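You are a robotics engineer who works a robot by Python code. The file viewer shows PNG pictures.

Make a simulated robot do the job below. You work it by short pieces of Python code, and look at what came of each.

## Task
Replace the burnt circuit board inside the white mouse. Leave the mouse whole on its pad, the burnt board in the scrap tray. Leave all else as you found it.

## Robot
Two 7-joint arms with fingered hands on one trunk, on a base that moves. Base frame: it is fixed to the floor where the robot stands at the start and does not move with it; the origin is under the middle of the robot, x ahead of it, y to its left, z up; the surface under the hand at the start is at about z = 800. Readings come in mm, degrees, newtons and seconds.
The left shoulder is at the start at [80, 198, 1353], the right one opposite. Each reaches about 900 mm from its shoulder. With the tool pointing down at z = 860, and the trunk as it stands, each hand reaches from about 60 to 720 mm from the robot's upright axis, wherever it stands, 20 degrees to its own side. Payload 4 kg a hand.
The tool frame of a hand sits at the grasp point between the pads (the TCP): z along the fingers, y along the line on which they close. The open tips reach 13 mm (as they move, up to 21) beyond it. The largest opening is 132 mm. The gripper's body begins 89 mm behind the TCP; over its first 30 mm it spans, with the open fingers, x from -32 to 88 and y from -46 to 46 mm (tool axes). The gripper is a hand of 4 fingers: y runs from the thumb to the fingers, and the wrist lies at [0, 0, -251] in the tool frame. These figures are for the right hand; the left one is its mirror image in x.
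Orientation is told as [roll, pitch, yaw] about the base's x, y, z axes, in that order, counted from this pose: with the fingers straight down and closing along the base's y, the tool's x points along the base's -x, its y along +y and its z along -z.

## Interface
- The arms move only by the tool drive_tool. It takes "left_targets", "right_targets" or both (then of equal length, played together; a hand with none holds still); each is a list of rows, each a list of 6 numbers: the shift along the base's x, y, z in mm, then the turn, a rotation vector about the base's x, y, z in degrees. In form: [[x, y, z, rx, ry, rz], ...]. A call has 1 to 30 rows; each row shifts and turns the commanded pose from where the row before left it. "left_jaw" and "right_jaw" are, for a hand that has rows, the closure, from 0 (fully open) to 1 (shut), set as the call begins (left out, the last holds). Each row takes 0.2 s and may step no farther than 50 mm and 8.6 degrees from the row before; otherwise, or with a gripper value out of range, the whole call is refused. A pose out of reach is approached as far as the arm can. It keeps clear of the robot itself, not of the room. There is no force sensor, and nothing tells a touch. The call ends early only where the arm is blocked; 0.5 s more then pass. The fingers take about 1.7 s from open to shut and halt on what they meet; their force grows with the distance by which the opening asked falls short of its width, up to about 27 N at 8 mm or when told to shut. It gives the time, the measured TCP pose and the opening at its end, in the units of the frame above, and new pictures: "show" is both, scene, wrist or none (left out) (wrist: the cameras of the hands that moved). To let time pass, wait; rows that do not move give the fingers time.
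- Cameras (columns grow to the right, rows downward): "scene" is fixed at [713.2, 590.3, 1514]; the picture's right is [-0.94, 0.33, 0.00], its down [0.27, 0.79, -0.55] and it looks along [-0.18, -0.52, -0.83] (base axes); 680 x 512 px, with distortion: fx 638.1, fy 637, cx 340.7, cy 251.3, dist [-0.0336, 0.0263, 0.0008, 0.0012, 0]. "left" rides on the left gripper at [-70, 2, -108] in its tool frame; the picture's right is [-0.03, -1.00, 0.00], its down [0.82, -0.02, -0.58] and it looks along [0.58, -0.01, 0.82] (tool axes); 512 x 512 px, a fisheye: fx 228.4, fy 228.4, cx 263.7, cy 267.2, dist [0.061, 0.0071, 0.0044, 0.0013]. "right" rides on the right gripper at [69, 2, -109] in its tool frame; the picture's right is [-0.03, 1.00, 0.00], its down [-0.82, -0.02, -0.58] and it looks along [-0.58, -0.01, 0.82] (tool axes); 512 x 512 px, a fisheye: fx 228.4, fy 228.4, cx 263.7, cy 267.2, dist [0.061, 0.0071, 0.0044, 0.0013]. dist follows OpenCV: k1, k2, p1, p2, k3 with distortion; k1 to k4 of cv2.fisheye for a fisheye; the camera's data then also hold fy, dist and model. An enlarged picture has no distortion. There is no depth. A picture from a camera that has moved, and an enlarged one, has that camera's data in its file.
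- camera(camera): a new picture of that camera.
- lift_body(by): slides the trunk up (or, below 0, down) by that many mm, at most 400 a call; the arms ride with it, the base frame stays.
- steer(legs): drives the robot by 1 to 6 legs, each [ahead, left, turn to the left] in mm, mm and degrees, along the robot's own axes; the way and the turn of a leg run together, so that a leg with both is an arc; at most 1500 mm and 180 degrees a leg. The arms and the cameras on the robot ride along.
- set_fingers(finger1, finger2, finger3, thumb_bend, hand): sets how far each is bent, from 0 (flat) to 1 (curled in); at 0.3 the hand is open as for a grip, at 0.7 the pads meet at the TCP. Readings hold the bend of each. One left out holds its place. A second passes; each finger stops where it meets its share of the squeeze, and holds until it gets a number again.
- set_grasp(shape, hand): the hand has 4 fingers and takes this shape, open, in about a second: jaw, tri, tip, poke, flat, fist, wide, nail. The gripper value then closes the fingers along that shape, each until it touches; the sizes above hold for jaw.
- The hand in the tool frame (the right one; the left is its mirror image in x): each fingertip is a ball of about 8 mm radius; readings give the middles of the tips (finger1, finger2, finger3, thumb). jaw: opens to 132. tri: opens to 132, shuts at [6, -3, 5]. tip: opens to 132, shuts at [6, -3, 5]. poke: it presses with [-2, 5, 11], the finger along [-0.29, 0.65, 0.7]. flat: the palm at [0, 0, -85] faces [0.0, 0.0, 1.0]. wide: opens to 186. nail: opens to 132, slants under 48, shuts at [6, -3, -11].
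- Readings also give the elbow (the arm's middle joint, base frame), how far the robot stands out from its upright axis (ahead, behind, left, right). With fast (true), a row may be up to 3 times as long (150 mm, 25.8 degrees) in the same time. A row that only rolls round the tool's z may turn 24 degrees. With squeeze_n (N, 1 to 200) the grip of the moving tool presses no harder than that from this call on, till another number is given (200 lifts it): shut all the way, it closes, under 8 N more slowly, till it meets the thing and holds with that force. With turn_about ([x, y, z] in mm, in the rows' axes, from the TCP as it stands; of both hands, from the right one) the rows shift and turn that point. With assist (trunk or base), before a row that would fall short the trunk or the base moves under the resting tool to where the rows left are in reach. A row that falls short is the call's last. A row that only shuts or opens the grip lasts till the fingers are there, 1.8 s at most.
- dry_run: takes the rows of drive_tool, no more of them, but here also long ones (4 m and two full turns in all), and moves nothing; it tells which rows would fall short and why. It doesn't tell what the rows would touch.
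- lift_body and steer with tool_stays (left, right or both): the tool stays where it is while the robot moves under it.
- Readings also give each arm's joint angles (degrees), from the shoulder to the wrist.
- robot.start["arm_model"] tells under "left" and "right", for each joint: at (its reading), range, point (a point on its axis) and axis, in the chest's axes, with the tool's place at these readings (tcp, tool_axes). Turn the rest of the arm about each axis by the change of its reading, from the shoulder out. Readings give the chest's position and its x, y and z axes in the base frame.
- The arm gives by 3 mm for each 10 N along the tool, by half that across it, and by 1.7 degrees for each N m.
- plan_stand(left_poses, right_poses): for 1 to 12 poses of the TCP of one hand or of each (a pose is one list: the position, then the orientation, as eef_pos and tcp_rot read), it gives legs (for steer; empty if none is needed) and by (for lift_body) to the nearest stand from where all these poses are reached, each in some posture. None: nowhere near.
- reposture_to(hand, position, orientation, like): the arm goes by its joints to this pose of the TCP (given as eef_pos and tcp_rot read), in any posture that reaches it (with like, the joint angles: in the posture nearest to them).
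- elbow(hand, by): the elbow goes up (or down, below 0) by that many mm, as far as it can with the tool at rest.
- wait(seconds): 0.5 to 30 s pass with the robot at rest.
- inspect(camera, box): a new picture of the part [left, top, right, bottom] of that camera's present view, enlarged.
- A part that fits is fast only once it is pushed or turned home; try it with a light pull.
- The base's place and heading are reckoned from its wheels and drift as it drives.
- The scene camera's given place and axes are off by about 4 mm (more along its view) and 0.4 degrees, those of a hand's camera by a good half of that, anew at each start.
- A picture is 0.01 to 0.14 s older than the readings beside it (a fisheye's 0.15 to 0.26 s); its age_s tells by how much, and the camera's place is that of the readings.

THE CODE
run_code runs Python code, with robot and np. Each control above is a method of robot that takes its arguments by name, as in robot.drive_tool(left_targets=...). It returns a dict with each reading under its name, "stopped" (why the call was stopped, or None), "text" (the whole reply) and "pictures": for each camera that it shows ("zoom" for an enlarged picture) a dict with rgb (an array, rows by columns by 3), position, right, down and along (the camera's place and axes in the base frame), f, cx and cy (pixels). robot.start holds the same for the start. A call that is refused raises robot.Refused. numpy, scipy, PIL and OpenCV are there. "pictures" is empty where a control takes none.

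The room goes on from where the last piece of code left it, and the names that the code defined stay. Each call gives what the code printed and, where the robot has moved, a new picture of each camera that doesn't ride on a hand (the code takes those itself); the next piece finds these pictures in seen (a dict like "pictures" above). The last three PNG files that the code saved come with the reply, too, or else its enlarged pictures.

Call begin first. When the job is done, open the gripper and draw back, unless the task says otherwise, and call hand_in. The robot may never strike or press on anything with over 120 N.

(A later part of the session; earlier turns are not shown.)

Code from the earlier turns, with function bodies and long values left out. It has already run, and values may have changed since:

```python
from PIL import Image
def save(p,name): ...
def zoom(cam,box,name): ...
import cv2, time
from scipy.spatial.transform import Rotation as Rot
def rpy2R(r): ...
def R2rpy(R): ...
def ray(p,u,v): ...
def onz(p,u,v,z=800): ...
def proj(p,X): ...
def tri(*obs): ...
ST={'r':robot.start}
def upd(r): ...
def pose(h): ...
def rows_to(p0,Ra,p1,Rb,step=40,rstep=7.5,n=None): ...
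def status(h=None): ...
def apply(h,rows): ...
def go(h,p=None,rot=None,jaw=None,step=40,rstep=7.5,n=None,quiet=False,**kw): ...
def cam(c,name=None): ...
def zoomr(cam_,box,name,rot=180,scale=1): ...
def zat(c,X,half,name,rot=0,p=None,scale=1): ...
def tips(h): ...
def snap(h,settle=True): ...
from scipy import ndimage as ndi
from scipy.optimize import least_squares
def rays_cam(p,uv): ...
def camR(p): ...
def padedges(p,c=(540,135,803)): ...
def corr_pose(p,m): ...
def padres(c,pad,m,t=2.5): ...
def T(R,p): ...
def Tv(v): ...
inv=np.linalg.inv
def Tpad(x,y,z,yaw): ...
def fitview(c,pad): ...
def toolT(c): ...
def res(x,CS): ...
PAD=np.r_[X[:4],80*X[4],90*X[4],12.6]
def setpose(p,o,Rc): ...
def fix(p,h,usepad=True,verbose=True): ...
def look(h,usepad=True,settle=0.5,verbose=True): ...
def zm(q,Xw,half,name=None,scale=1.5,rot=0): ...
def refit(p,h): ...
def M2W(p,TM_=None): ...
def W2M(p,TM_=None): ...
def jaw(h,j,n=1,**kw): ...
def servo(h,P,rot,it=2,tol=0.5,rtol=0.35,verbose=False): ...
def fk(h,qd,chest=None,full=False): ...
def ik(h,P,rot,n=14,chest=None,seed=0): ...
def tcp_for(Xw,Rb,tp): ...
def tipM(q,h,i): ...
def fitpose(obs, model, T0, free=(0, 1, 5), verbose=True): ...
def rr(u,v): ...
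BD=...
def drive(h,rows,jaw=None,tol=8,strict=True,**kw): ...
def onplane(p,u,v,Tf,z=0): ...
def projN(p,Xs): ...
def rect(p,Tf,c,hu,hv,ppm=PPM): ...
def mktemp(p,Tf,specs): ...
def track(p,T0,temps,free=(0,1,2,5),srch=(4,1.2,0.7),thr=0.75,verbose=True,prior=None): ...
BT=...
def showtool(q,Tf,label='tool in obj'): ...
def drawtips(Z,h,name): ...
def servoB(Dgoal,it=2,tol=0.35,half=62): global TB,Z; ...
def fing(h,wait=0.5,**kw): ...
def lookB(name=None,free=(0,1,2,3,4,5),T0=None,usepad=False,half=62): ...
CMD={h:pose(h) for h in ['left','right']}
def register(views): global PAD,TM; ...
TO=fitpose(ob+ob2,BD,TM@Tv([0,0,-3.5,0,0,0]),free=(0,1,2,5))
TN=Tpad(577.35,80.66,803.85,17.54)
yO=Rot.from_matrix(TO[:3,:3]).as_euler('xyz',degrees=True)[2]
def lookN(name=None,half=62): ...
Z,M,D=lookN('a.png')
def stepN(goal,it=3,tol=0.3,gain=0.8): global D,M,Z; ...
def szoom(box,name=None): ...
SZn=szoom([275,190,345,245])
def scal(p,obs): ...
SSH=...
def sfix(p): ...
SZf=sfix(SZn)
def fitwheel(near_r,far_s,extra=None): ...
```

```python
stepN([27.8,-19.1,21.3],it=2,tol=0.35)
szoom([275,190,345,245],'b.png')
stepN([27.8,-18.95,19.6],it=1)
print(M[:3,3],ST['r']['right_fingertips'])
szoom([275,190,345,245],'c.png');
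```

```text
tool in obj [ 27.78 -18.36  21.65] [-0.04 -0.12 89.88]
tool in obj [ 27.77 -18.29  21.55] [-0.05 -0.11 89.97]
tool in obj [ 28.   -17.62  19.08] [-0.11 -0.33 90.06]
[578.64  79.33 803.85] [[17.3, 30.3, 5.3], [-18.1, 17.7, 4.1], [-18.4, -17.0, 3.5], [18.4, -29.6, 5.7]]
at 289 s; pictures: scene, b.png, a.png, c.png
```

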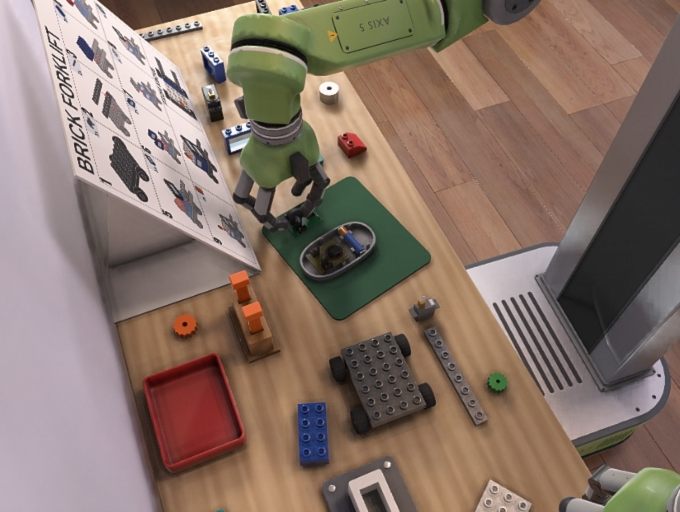

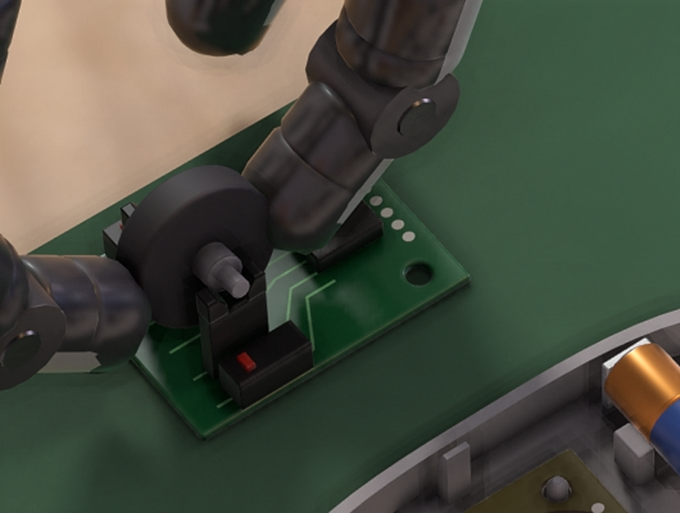

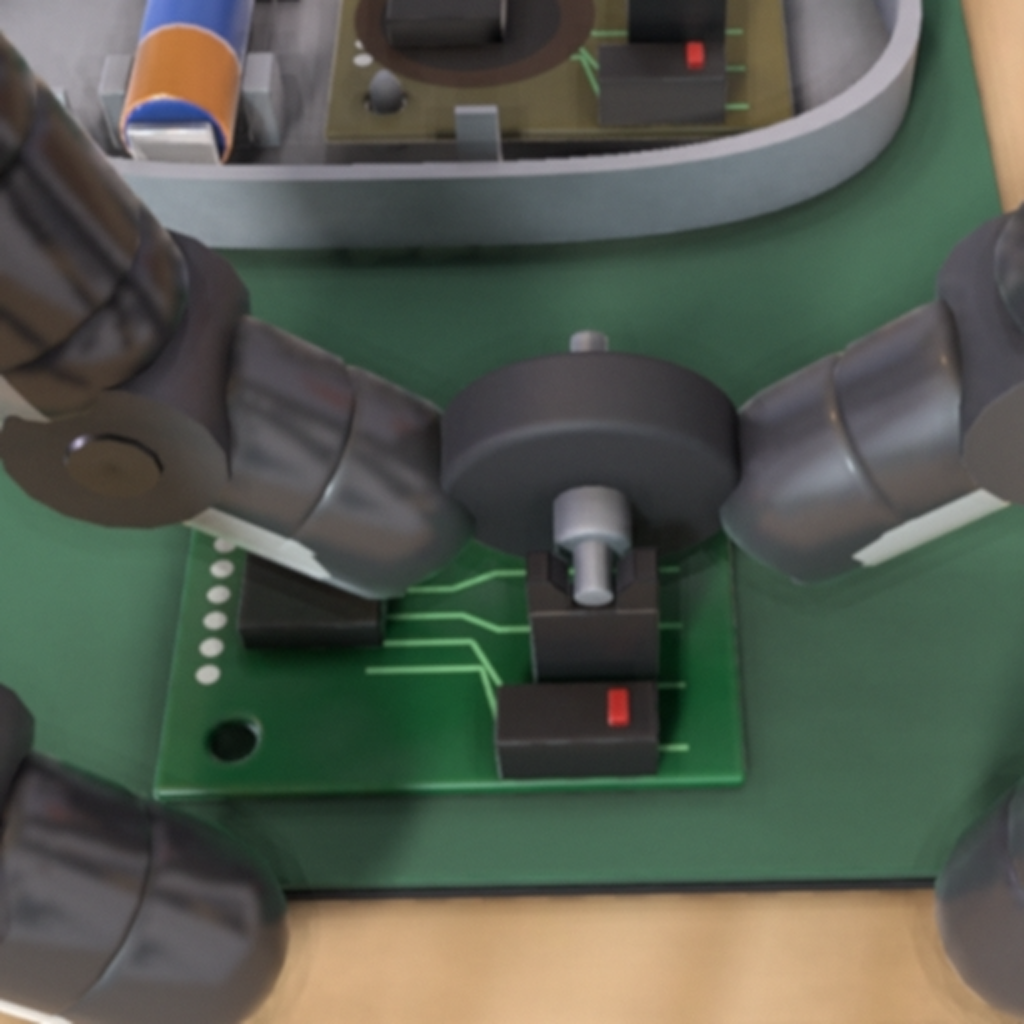

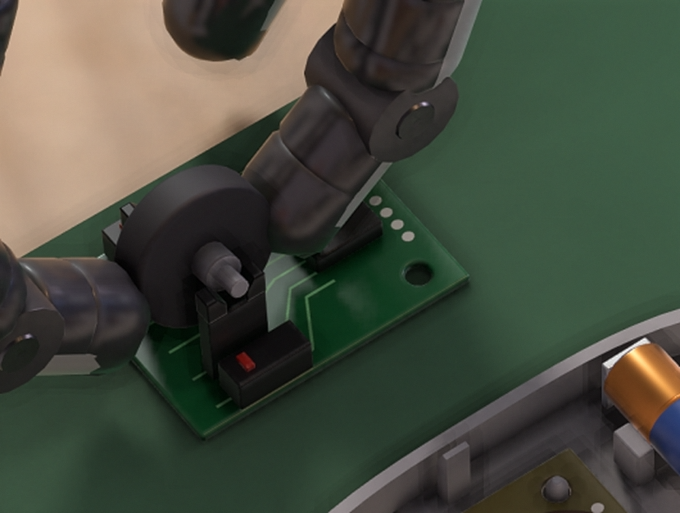

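```python
go('right',CMD['right'][0]+[0,0,8],n=4,quiet=True)
q=look('right',verbose=False); Z=zm(q,M2W([22,0,10],TN),62,None,rot=1,scale=2); M=track(Z,M,BT,free=(0,1,5),srch=(2,0.8),thr=0.88); D=showtool(Z,M)
ZW=zm(q,M2W([27,0,22],M),36,'a.png',rot=1,scale=2)
SZn=szoom([275,190,345,245]); Image.fromarray(SZn['rgb']).resize((1360,1026),Image.BICUBIC).save('b.png')
```

```text
track n 8 rms 1.75 sc [0.97, 0.93, 0.99, -0.02, -0.07, 0.34, 0.95, 0.95, 0.96, 0.13, 0.37, 0.92, 0.97] -> [577.28  77.64 803.85] [ 0.    0.   17.68]
tool in obj [ 28.26 -18.84  25.91] [-0.02 -0.12 89.7 ]
at 291 s; pictures: scene, a.png, b.png
```

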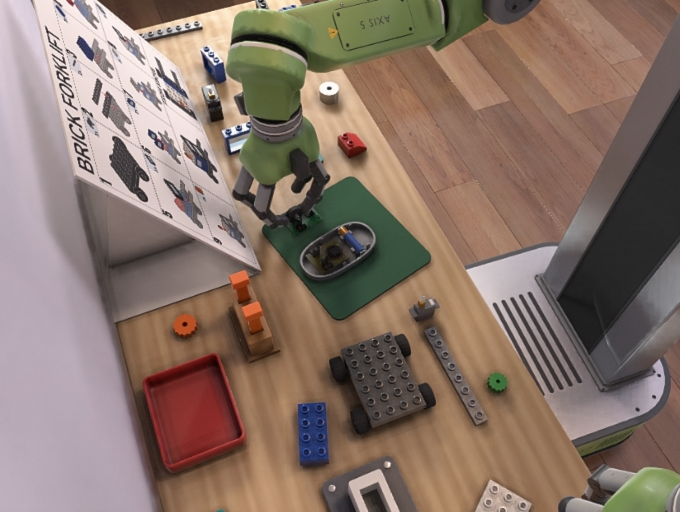

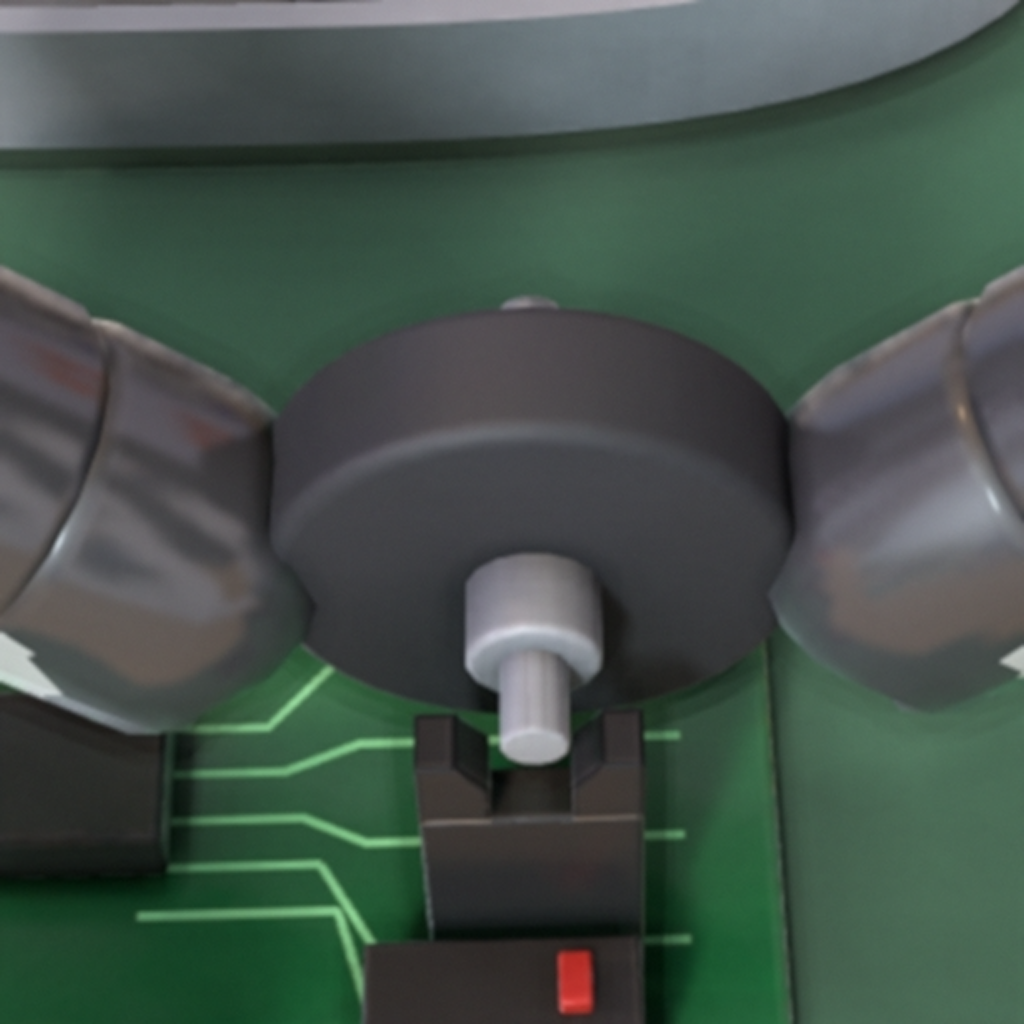

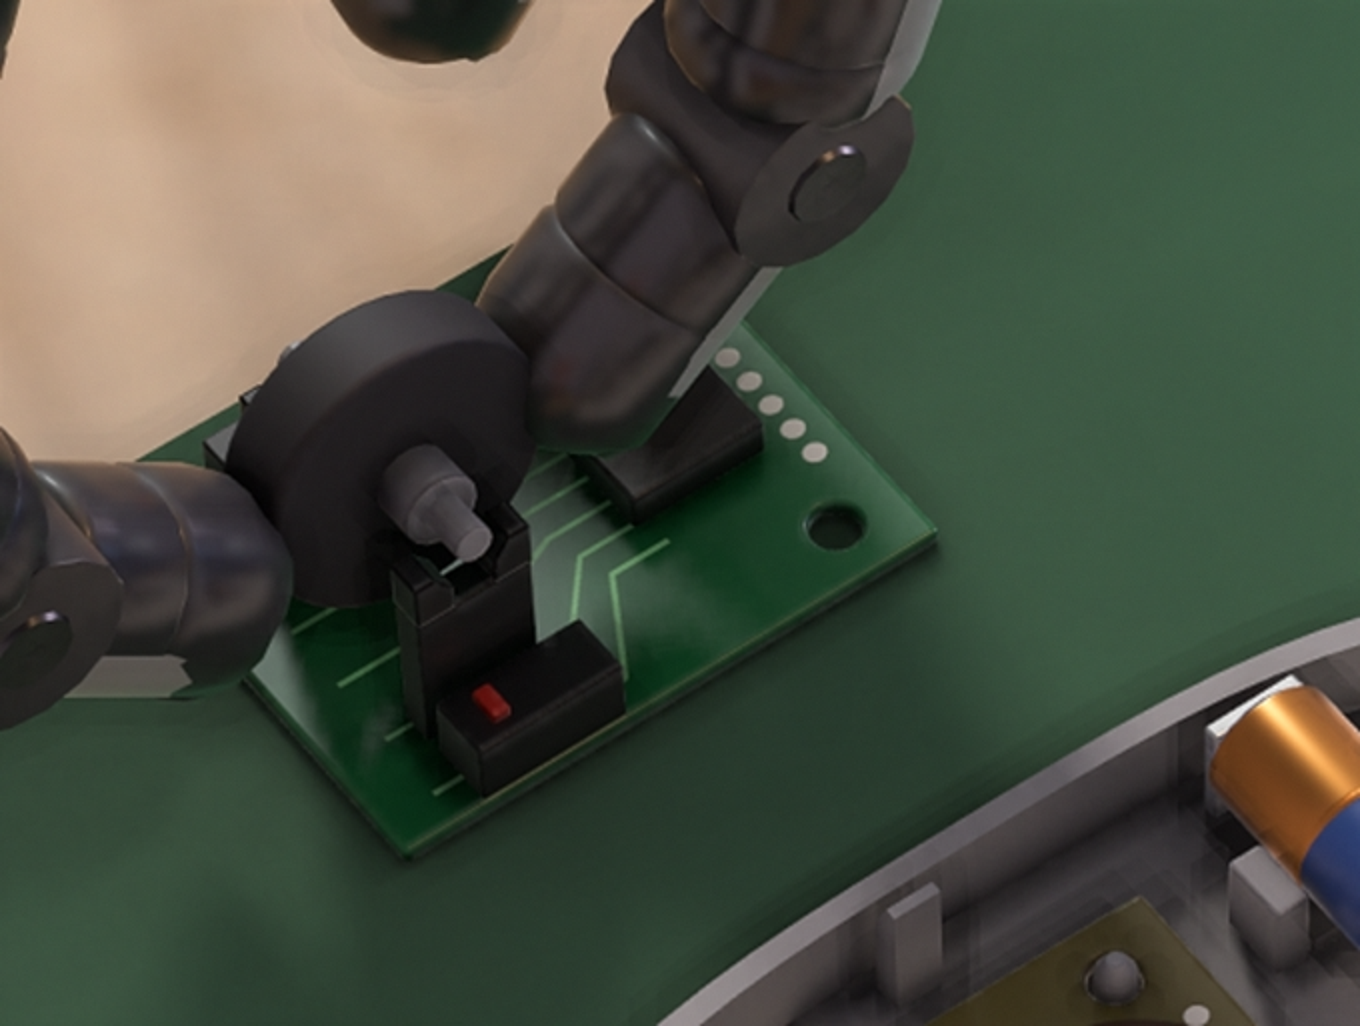

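```python
M2=track(Z,M,BT,free=(0,1,2,5),srch=(2,0.8,0.6),thr=0.9); showtool(Z,M2)
FK={'Rri':[22.2,-7.9,18],'Rro':[22.2,-11,18],'Rfi':[31.8,-7.9,18],'Rfo':[31.8,-11,18],'Lri':[22.2,7.9,18],'Lro':[22.2,11,18],'Lfi':[31.8,7.9,18],'Lfo':[31.8,11,18]}
for MM in (M,M2): print([proj(ZW,M2W(FK[k],MM)).round(0) for k in ['Rri','Rro','Rfi','Rfo']],proj(ZW,M2W(BD['redR'],MM)))
M=M2; D=inv(M)@Z['Tt']
h=lambda u,v:((u+.5)/2-.5,(v+.5)/2-.5)
SSH=scal(SZn,[(M2W(X_,M),*h(u,v)) for X_,u,v in [(BD['FL'],407,853),(BD['RL'],936,529),(BD['hL'],836,526),(BD['redL'],491,700),(BD['padL'],814,452),(FK['Lfo'],413,590),(FK['Lfi'],391,562),(FK['Lro'],529,524),(FK['Lri'],505,497)]])
SZf=sfix(SZn)
def fitwheel(obs):
    def f(x):
        c=x[:3]; a=np.array([x[3],1,x[4]]); a/=np.linalg.norm(a); up=np.array([0,-a[2],a[1]])
        return np.concatenate([(proj(p,M2W(c+s_*a+r_*up,M))-uv)/(p['f']/np.linalg.norm(p['position']-M[:3,3])) for p,s_,r_,uv in obs])
    s=least_squares(f,[27,0,20,0,0.1]); print('centre',s.x[:3],'yaw',np.degrees(s.x[3]),'tilt',np.degrees(np.arctan(s.x[4])),s.fun.round(2)); return s.x
xw=fitwheel([(ZW,-11.45,0,[535,746]),(ZW,-7.2,0,[534,660]),(ZW,11.45,1.5,[530,297]),(ZW,-3.3,3,[533,554]),(SZf,11.45,0,h(473,541)),(SZf,7.2,0,h(445,505))])
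print('centre rel tool',xw[:3]-D[:3,3])
```

```text
track n 8 rms 0.56 sc [0.98, 0.93, 0.99, -0.15, -0.08, 0.32, 0.95, 0.96, 0.96, 0.12, 0.27, 0.93, 0.97] -> [577.9   76.52 805.82] [ 0.    0.   17.66]
tool in obj [ 28.02 -17.57  23.93] [-0.02 -0.12 89.72]
[array([417., 716.]), array([416., 774.]), array([634., 710.]), array([637., 768.])] [571.52 978.49]
[array([420., 713.]), array([419., 772.]), array([641., 707.]), array([644., 767.])] [576.94 980.51]
scene shift [ 0.2   3.52 11.21] [-0.3 -3.8  0.3  0.7  0.8 -0.5 -0.5 -0.2  1.9  0.6  1.1  0.8 -0.3  0.6 -1.3  1.2 -1.7  0.7  1.4]
centre [27.21  0.64 20.3 ] yaw 0.04530837459197109 tilt 5.3471713873319375 [ 0.02  0.12 -0.01  0.13 -0.16 -0.08 -0.11 -0.25  0.08  0.04 -0.33  0.1 ]
centre rel tool [-0.81 18.21 -3.63]
at 291 s; pictures: none, as the robot has not moved
```

```python
q=look('right'); status('right')
im=q['rgb'].copy()
for u,v in q['E']: im[int(round(v)),int(round(u))]=[255,0,0]
Image.fromarray(im).rotate(180).resize((1024,1024),Image.NEAREST).save('a.png')
s=least_squares(lambda m:padres(q,PAD,m),np.zeros(6),loss='soft_l1',f_scale=0.3); print(s.x,np.std(s.fun),np.sqrt(np.diag(inv(s.jac.T@s.jac)))*0.15)
Z=zm(q,M2W([22,0,10],TN),62,'b.png',rot=1,scale=2); M3=track(Z,M,BT,free=(0,1,2,3,4,5),srch=(2,0.8,0.6),thr=0.9); showtool(Z,M3)
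szoom([275,190,345,245],'c.png');
```

```text
padfit n 29 m [-1.15  0.25 -0.21 -0.02 -0.03 -0.12] sd 0.12
right tcp seen [609.98  68.37 829.69] [ -0.04  -0.12 107.41]
right pos [610.2  67.7 828.6] rot [  0.   -0.1 107.5] w 45.2 | cmd [610.77  69.28 828.8 ] [  0.     0.   107.54] t 291.3
[ 34.27 -22.08 136.68  14.17 -62.02 -21.92] 0.022862107400357528 [859.99  45.96  66.91   9.76 153.87  69.22]
track n 8 rms 0.46 sc [0.98, 0.94, 0.99, -0.16, -0.06, 0.32, 0.95, 0.96, 0.96, 0.13, 0.23, 0.94, 0.97] -> [577.82  76.69 805.51] [ 0.51 -0.03 17.83]
tool in obj [ 28.07 -17.55  24.33] [-0.01  0.39 89.58]
at 291 s; pictures: scene, a.png, b.png, c.png
```

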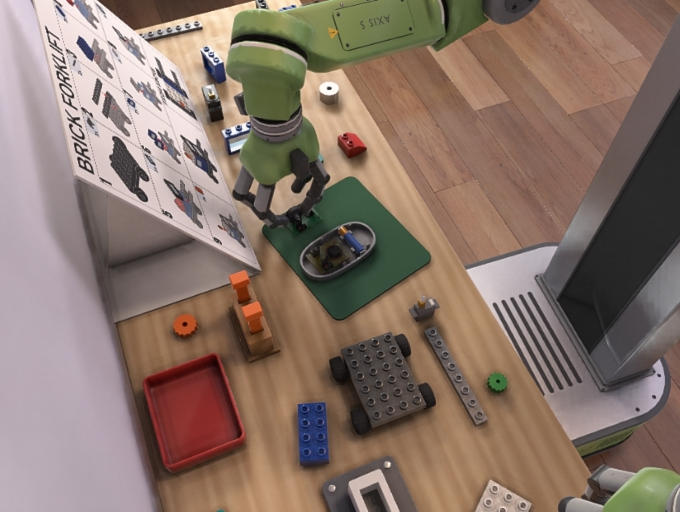

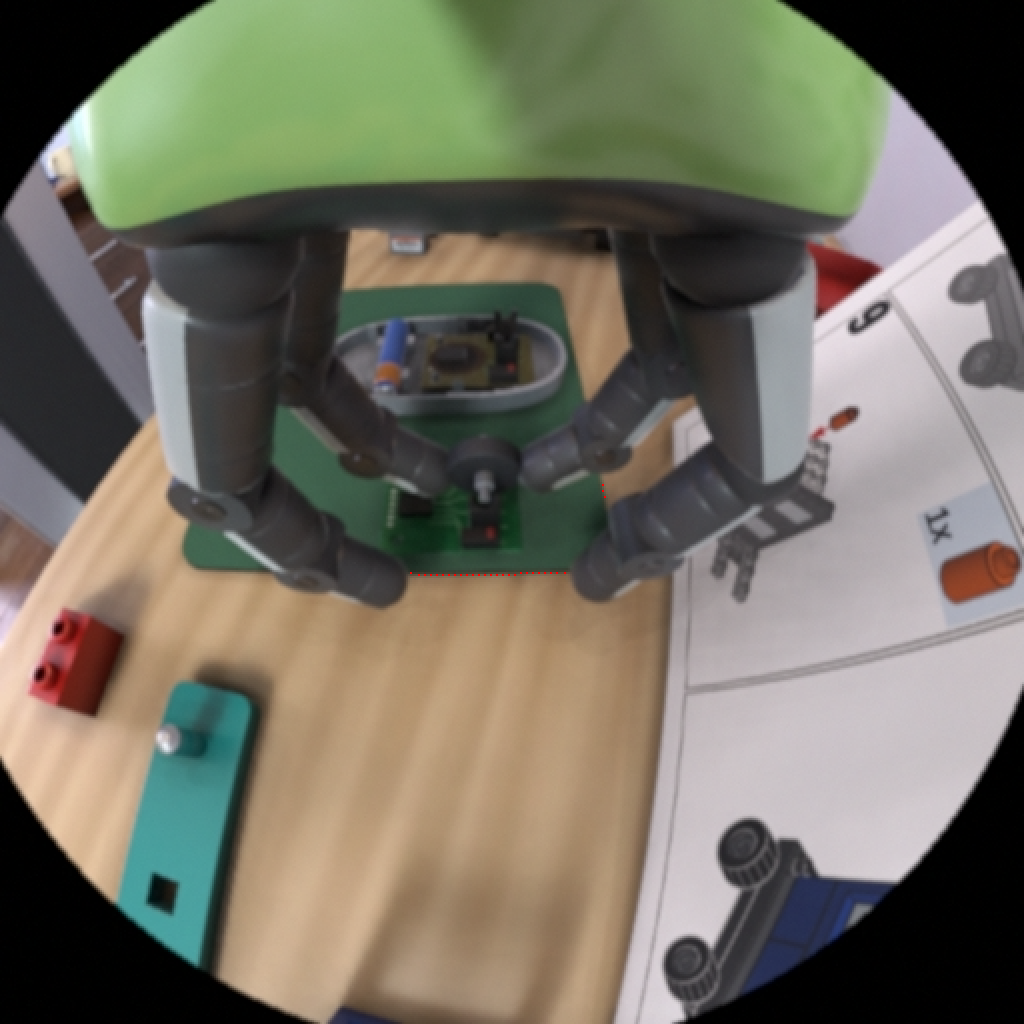

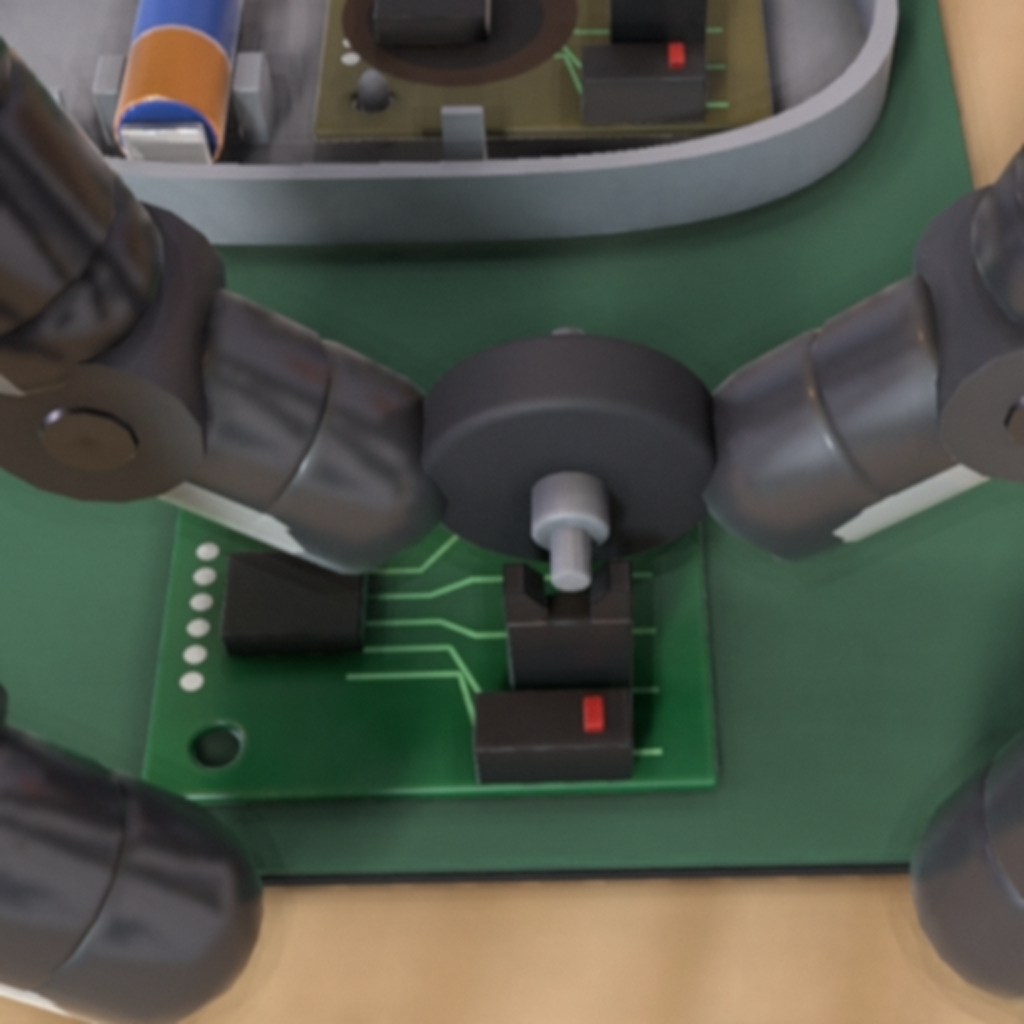

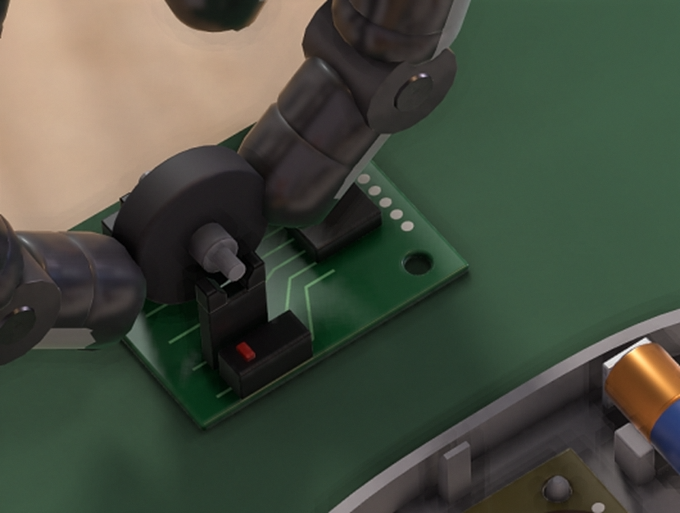

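```python
def padedges(p,c=None):
    im=p['rgb'].astype(float); R_,G,B=im[...,0],im[...,1],im[...,2]
    m=(G>R_*1.15)&(G>B*1.03)&(G>25)
    cs,_=cv2.findContours(m.astype(np.uint8),cv2.RETR_EXTERNAL,cv2.CHAIN_APPROX_NONE); out=[]
    s=np.arange(-5,6.01,0.25)
    for C in cs:
        if len(C)<30: continue
        C=C[:,0].astype(float)
        for i in range(0,len(C),3):
            t=C[(i+5)%len(C)]-C[i-5]; t/=np.linalg.norm(t)+1e-9; nrm=np.array([-t[1],t[0]]); P=C[i]+s[:,None]*nrm
            pr=[ndi.map_coordinates(im[...,k],[P[:,1],P[:,0]],order=1) for k in range(3)]
            a=np.array([q[:4].mean() for q in pr]);b=np.array([q[-4:].mean() for q in pr])
            if not(a[1]>a[0]*1.15 and b[0]>b[1]*1.1 and b[1]>b[2]*1.12 and b[0]>110): continue
            hh=(a[0]+b[0])/2; k=np.where((pr[0][:-1]<hh)&(pr[0][1:]>=hh))[0]
            if len(k)!=1: continue
            k=k[0]; out.append(C[i]+(s[k]+0.25*(hh-pr[0][k])/(pr[0][k+1]-pr[0][k]))*nrm)
    return np.array(out)
q=look('right')
WT=inv(D)@np.r_[xw[:3],1]; print('wheel centre in tool',WT)
def measN(name='a.png'):
    global Z,M,D
    q=look('right',verbose=False); Z=zm(q,M2W([22,0,10],M),62,name,rot=1,scale=2); M=track(Z,M,BT,free=(0,1,2,5),srch=(2.5,0.8,0.6),thr=0.9,verbose=False); D=inv(M)@Z['Tt']
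    w=(D@WT)[:3]; print('wheel',w,'tool rot',R2rpy(D[:3,:3]),'board',M[:3,3]); return w
w=measN()
dR=Rot.from_rotvec(M[:3,0]*-4.8,degrees=True).as_matrix(); wc=M2W(w,M); tcp=Z['Tt'][:3,3]
shift=(wc+dR@(tcp-wc))-tcp+M[:3,:3]@(np.array([27,0,23])-w)
go('right',CMD['right'][0]+shift,dR@CMD['right'][1],n=3,quiet=True); w=measN()
def toW(goal,it=3,tol=0.3,ztol=0.8):
    global w
    for i in range(it):
        e=np.array(goal)-w
        if abs(e[1])<tol and abs(e[0])<tol*1.6 and abs(e[2])<ztol: break
        go('right',CMD['right'][0]+M[:3,:3]@e*(1 if i==0 else 0.8),n=2,quiet=True); w=measN()
toW([27,0,21.0],it=5,tol=0.25)
szoom([275,190,345,245],'c.png');
```

```text
padfit n 93 m [-1.49  0.48  1.67  0.19 -0.09 -0.08] sd 0.17
right tcp seen [610.18  69.36 828.05] [ -0.06   0.09 107.34]
wheel centre in tool [-18.19   0.9    3.67   1.  ]
wheel [27.23  0.56 20.5 ] tool rot [ 0.    0.11 89.64] board [578.16  77.64 803.85]
wheel [26.5  -0.23 23.74] tool rot [-0.03  4.96 89.64] board [578.14  77.73 803.77]
wheel [27.37 -0.03 20.82] tool rot [-0.09  4.97 89.69] board [578.05  77.76 803.71]
at 295 s; pictures: scene, a.png, c.png
```

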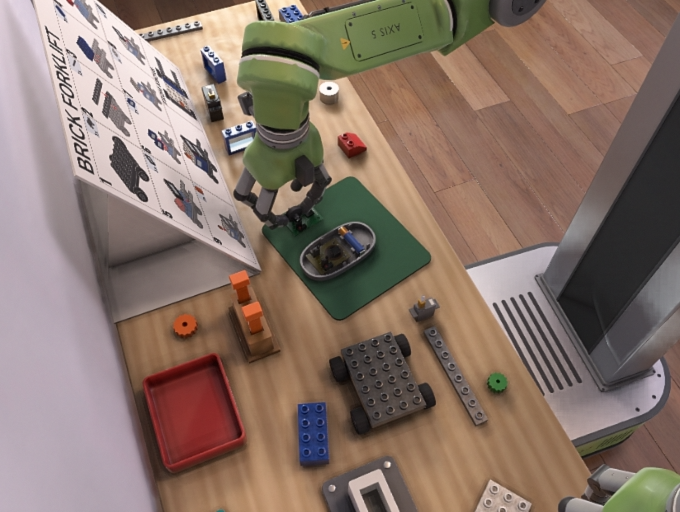

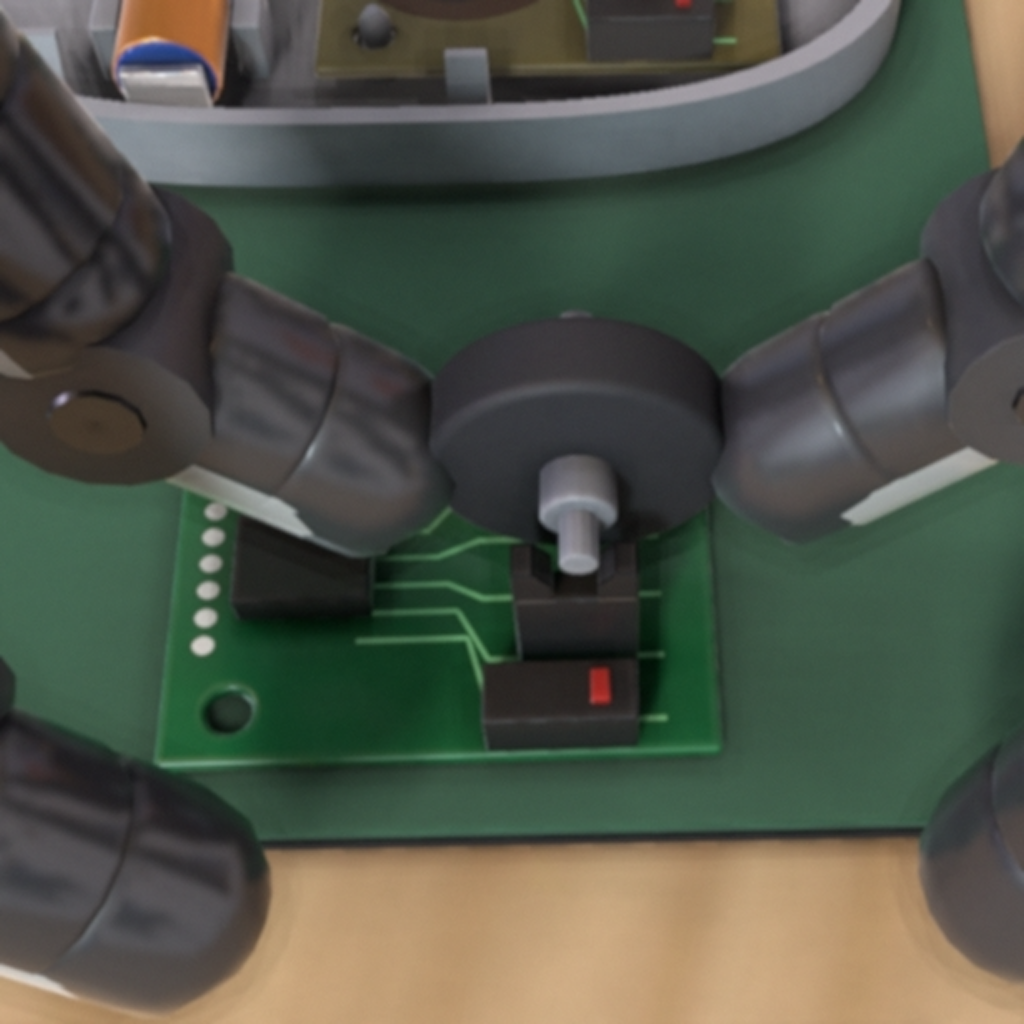

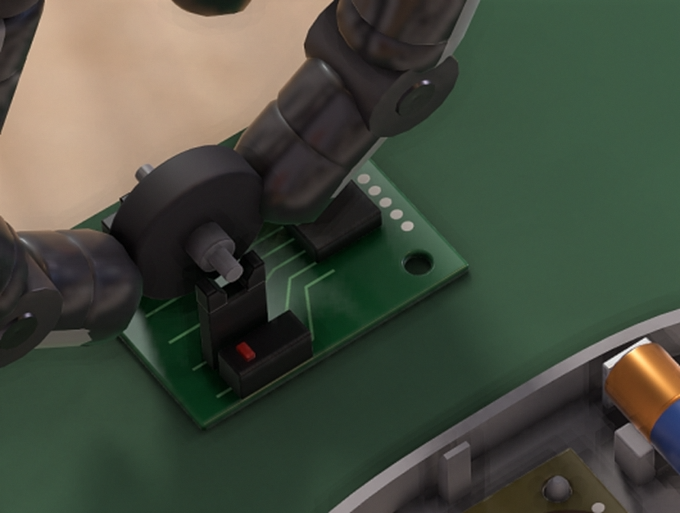

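```python
toW([27,0,18.3],it=1)
szoom([275,190,345,245],'b.png')
toW([27,0,16.2],it=1)
szoom([275,190,345,245],'c.png');
```

```text
wheel [26.77  0.22 18.05] tool rot [-0.08  4.99 89.66] board [578.05  77.73 803.68]
wheel [26.75  0.02 15.84] tool rot [-0.05  4.92 90.03] board [578.17  78.03 803.4 ]
at 298 s; pictures: scene, b.png, a.png, c.png
```

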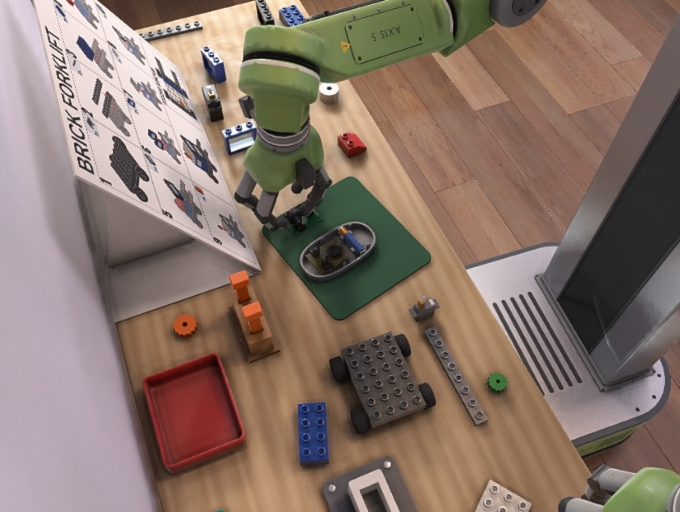

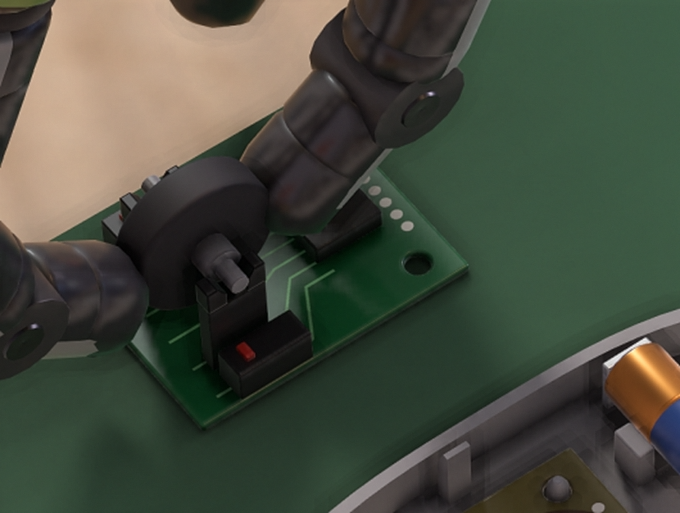

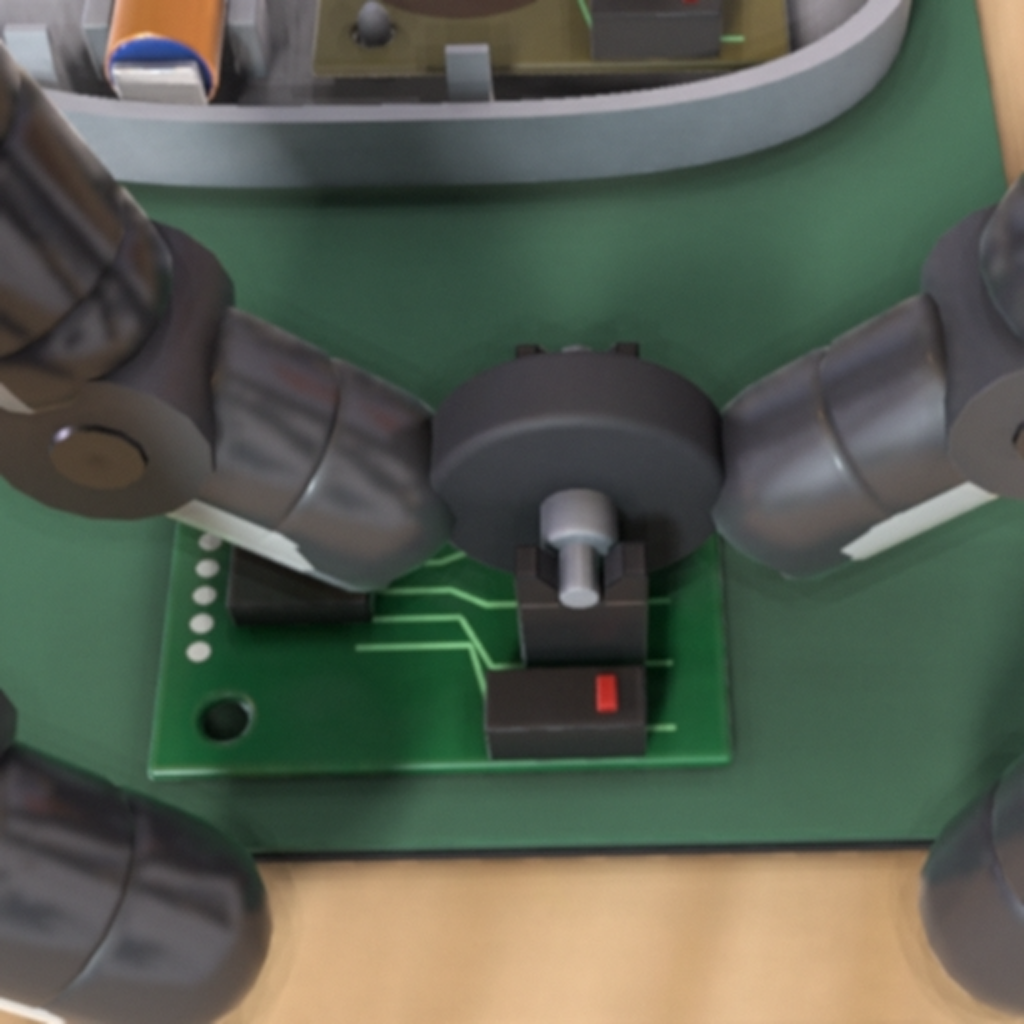

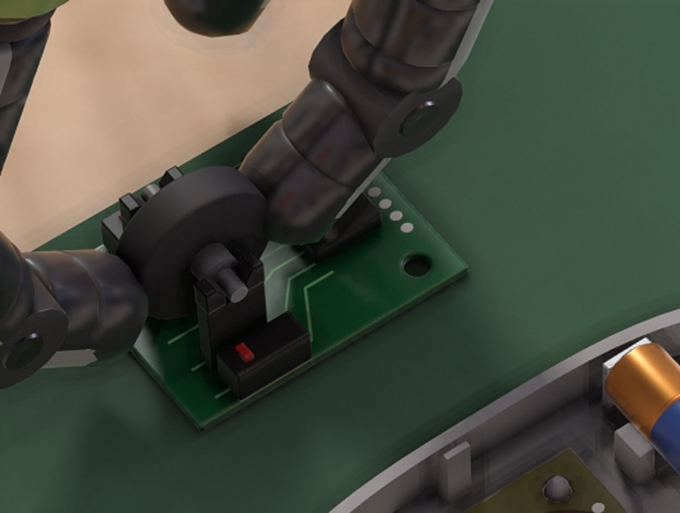

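```python
fing('right',finger2=0.62,finger3=0.62)
fing('right',finger2=0.57,finger3=0.57,wait=0)
go('right',CMD['right'][0]+[0,0,35],step=8)
TN=M.copy()
szoom([275,190,345,245],'b.png')
go('right',M2W([9,0,60],TO),[0,0,yO],step=20)
go('right',M2W([9,0,34],TO),[0,0,yO],step=10)
q=servo('right',M2W([9,0,34],TO),[0,0,yO],it=1)
ZO3=zm(q,M2W([15,0,5],TO),60,'a.png',rot=1,scale=2); showtool(ZO3,TO);
```

```text
tips [[17.3, 30.3, 5.3], [-18.0, 21.1, 5.4], [-18.0, -22.8, 5.7], [18.4, -29.6, 5.7]] bend [0.57, 0.62, 0.62, 0.56]
tips [[17.3, 30.3, 5.3], [-17.6, 30.1, 5.5], [-17.9, -30.6, 5.0], [18.4, -29.6, 5.7]] bend [0.57, 0.56, 0.56, 0.56]
right pos [608.2  68.2 859.8] rot [ -0.1   4.8 107.4] w 45.2 | cmd [610.93  69.18 860.71] [ -0.01   4.8  107.54] t 301.4
right pos [572.1 153.5 870.4] rot [ 0.1  0.2 16.9] w 45.2 | cmd [574.02 153.14 870.11] [ 0.    0.   17.32] t 304.4
right pos [572.1 153.5 843.4] rot [ 0.   0.1 17.1] w 45.2 | cmd [574.02 153.14 844.11] [ 0.    0.   17.32] t 305.3
 servo err [ 1.45 -1.29  1.22] [0.07 0.17 0.24]
 servo err [-0.21  0.72 -0.18] [ 0.13  0.1  -0.25]
tool in obj [ 8.99 -0.75 34.18] [-0.15 -0.05  0.25]
at 307 s; pictures: scene, b.png, a.png
```

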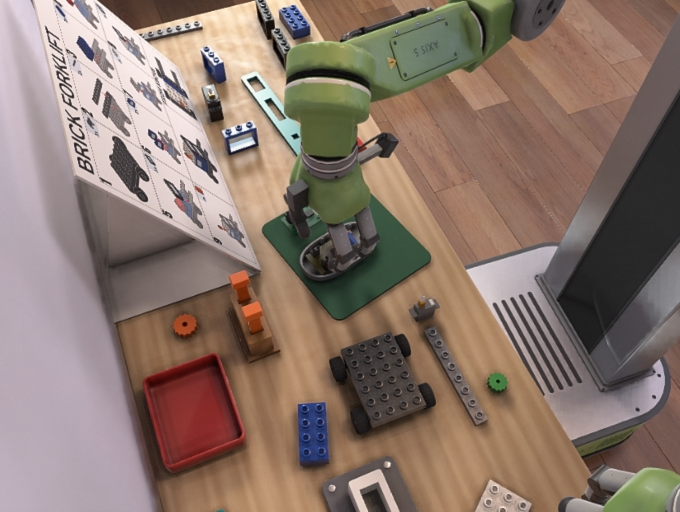

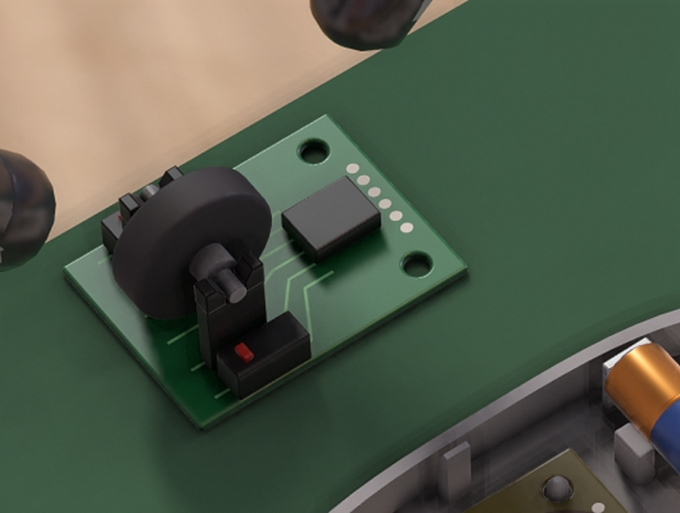

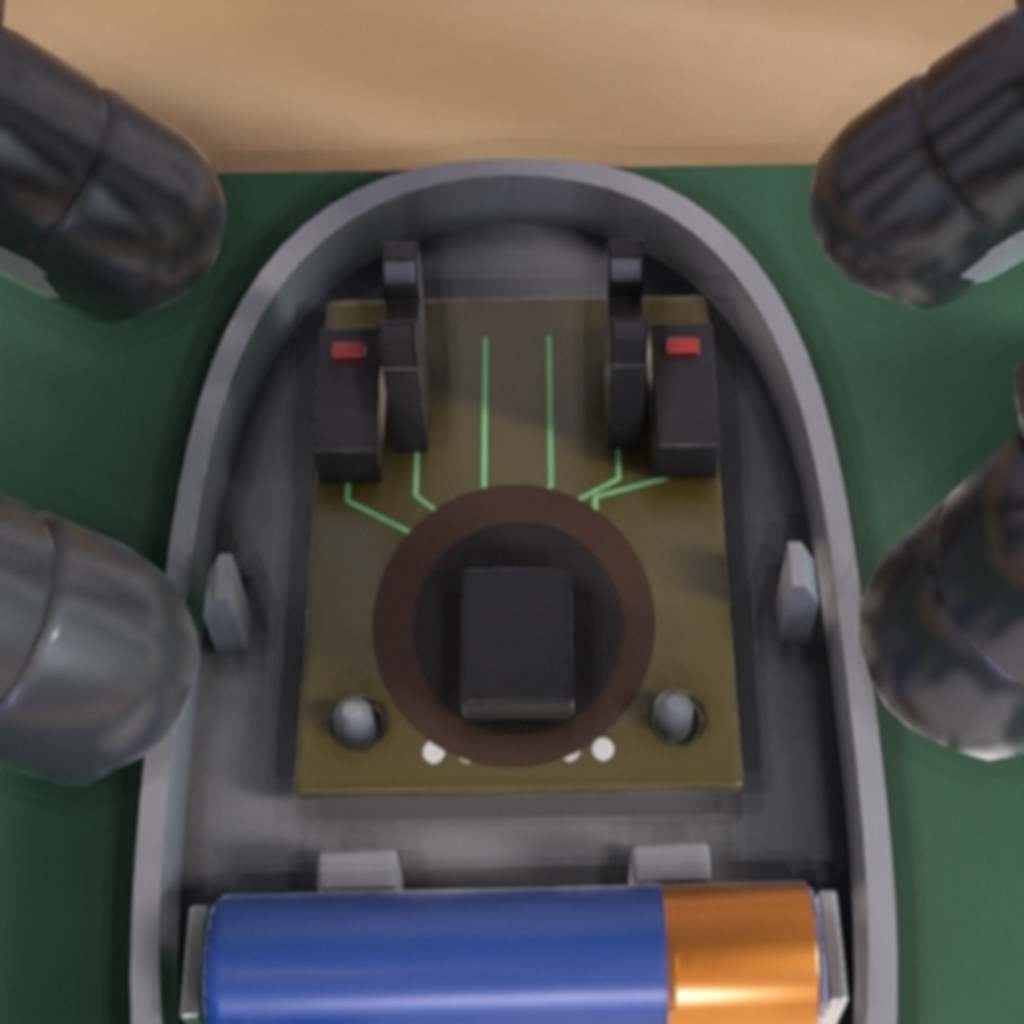

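```python
ob=[(ZO3,'RL',297,789),(ZO3,'RR',743,781),(ZO3,'FL',328,300),(ZO3,'FR',706,296),(ZO3,'redL',348,351),(ZO3,'redR',683,346),(ZO3,'padL',433,752),(ZO3,'padR',603,749)]
TO=fitpose(ob,BD,TO,free=(0,1,2,5)); print(W2M(TO[:3,3])); yO=Rot.from_matrix(TO[:3,:3]).as_euler('xyz',degrees=True)[2]
go('right',CMD['right'][0]+[0,0,-13],step=5)
q=servo('right',M2W([9,0,20.2],TO),[0,0,yO],it=3,tol=0.6)
fing('right',finger2=0.61,finger3=0.61)
fing('right',finger2=0.75,finger3=0.75,wait=1)
q=look('right'); ZO4=zm(q,M2W([15,0,5],TO),62,'a.png',rot=1,scale=2)
go('right',CMD['right'][0]+[0,0,7],n=7)
q=look('right'); Z=zm(q,M2W([15,0,5],TO),62,'b.png',rot=1,scale=2)
```

```text
fit [565.35 150.67 810.11] [ 0.    0.   17.13] res [-1.9 -0.3 -0.2  0.2  0.4  1.9 -0.9  0.5  0.2 -1.1  0.4 -1.   1.3 -0.1  0.6  0.1]
[-0.42 -1.08 -2.89]
right pos [574.7 149.5 832.1] rot [ 0.2  0.2 17.6] w 45.2 | cmd [575.47 151.85 832.32] [ 0.11  0.14 17.56] t 308.0
 servo err [ 0.27  1.51 -0.79] [ 0.11  0.02 -0.45]
 servo err [-0.6   0.27  0.26] [ 0.22 -0.05  0.05]
 servo err [ 0.24 -0.18 -0.28] [-0.26  0.08  0.07]
tips [[17.3, 30.3, 5.3], [-18.4, 23.1, 5.0], [-17.9, -23.2, 5.6], [18.4, -29.6, 5.7]] bend [0.57, 0.61, 0.61, 0.56]
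tips [[17.3, 30.3, 5.3], [-17.3, 17.1, 4.2], [-18.2, -17.4, 3.9], [18.4, -29.6, 5.7]] bend [0.57, 0.65, 0.65, 0.56]
padfit n 218 m [ 1.46 -0.32  0.39 -0.27 -0.14 -0.09] sd 0.13
right tcp seen [573.78 153.39 830.64] [ 0.28 -0.17 17.05]
right pos [573.8 153.6 838.1] rot [ 0.4  0.  17.1] w 45.2 | cmd [575.14 153.63 838.79] [ 0.42  0.01 17.16] t 316.0
padfit n 209 m [ 1.18 -1.66  0.02 -0.23 -0.19 -0.18] sd 0.12
right tcp seen [574.16 153.65 837.5 ] [ 0.25 -0.2  17.06]
at 317 s; pictures: scene, a.png, b.png
```

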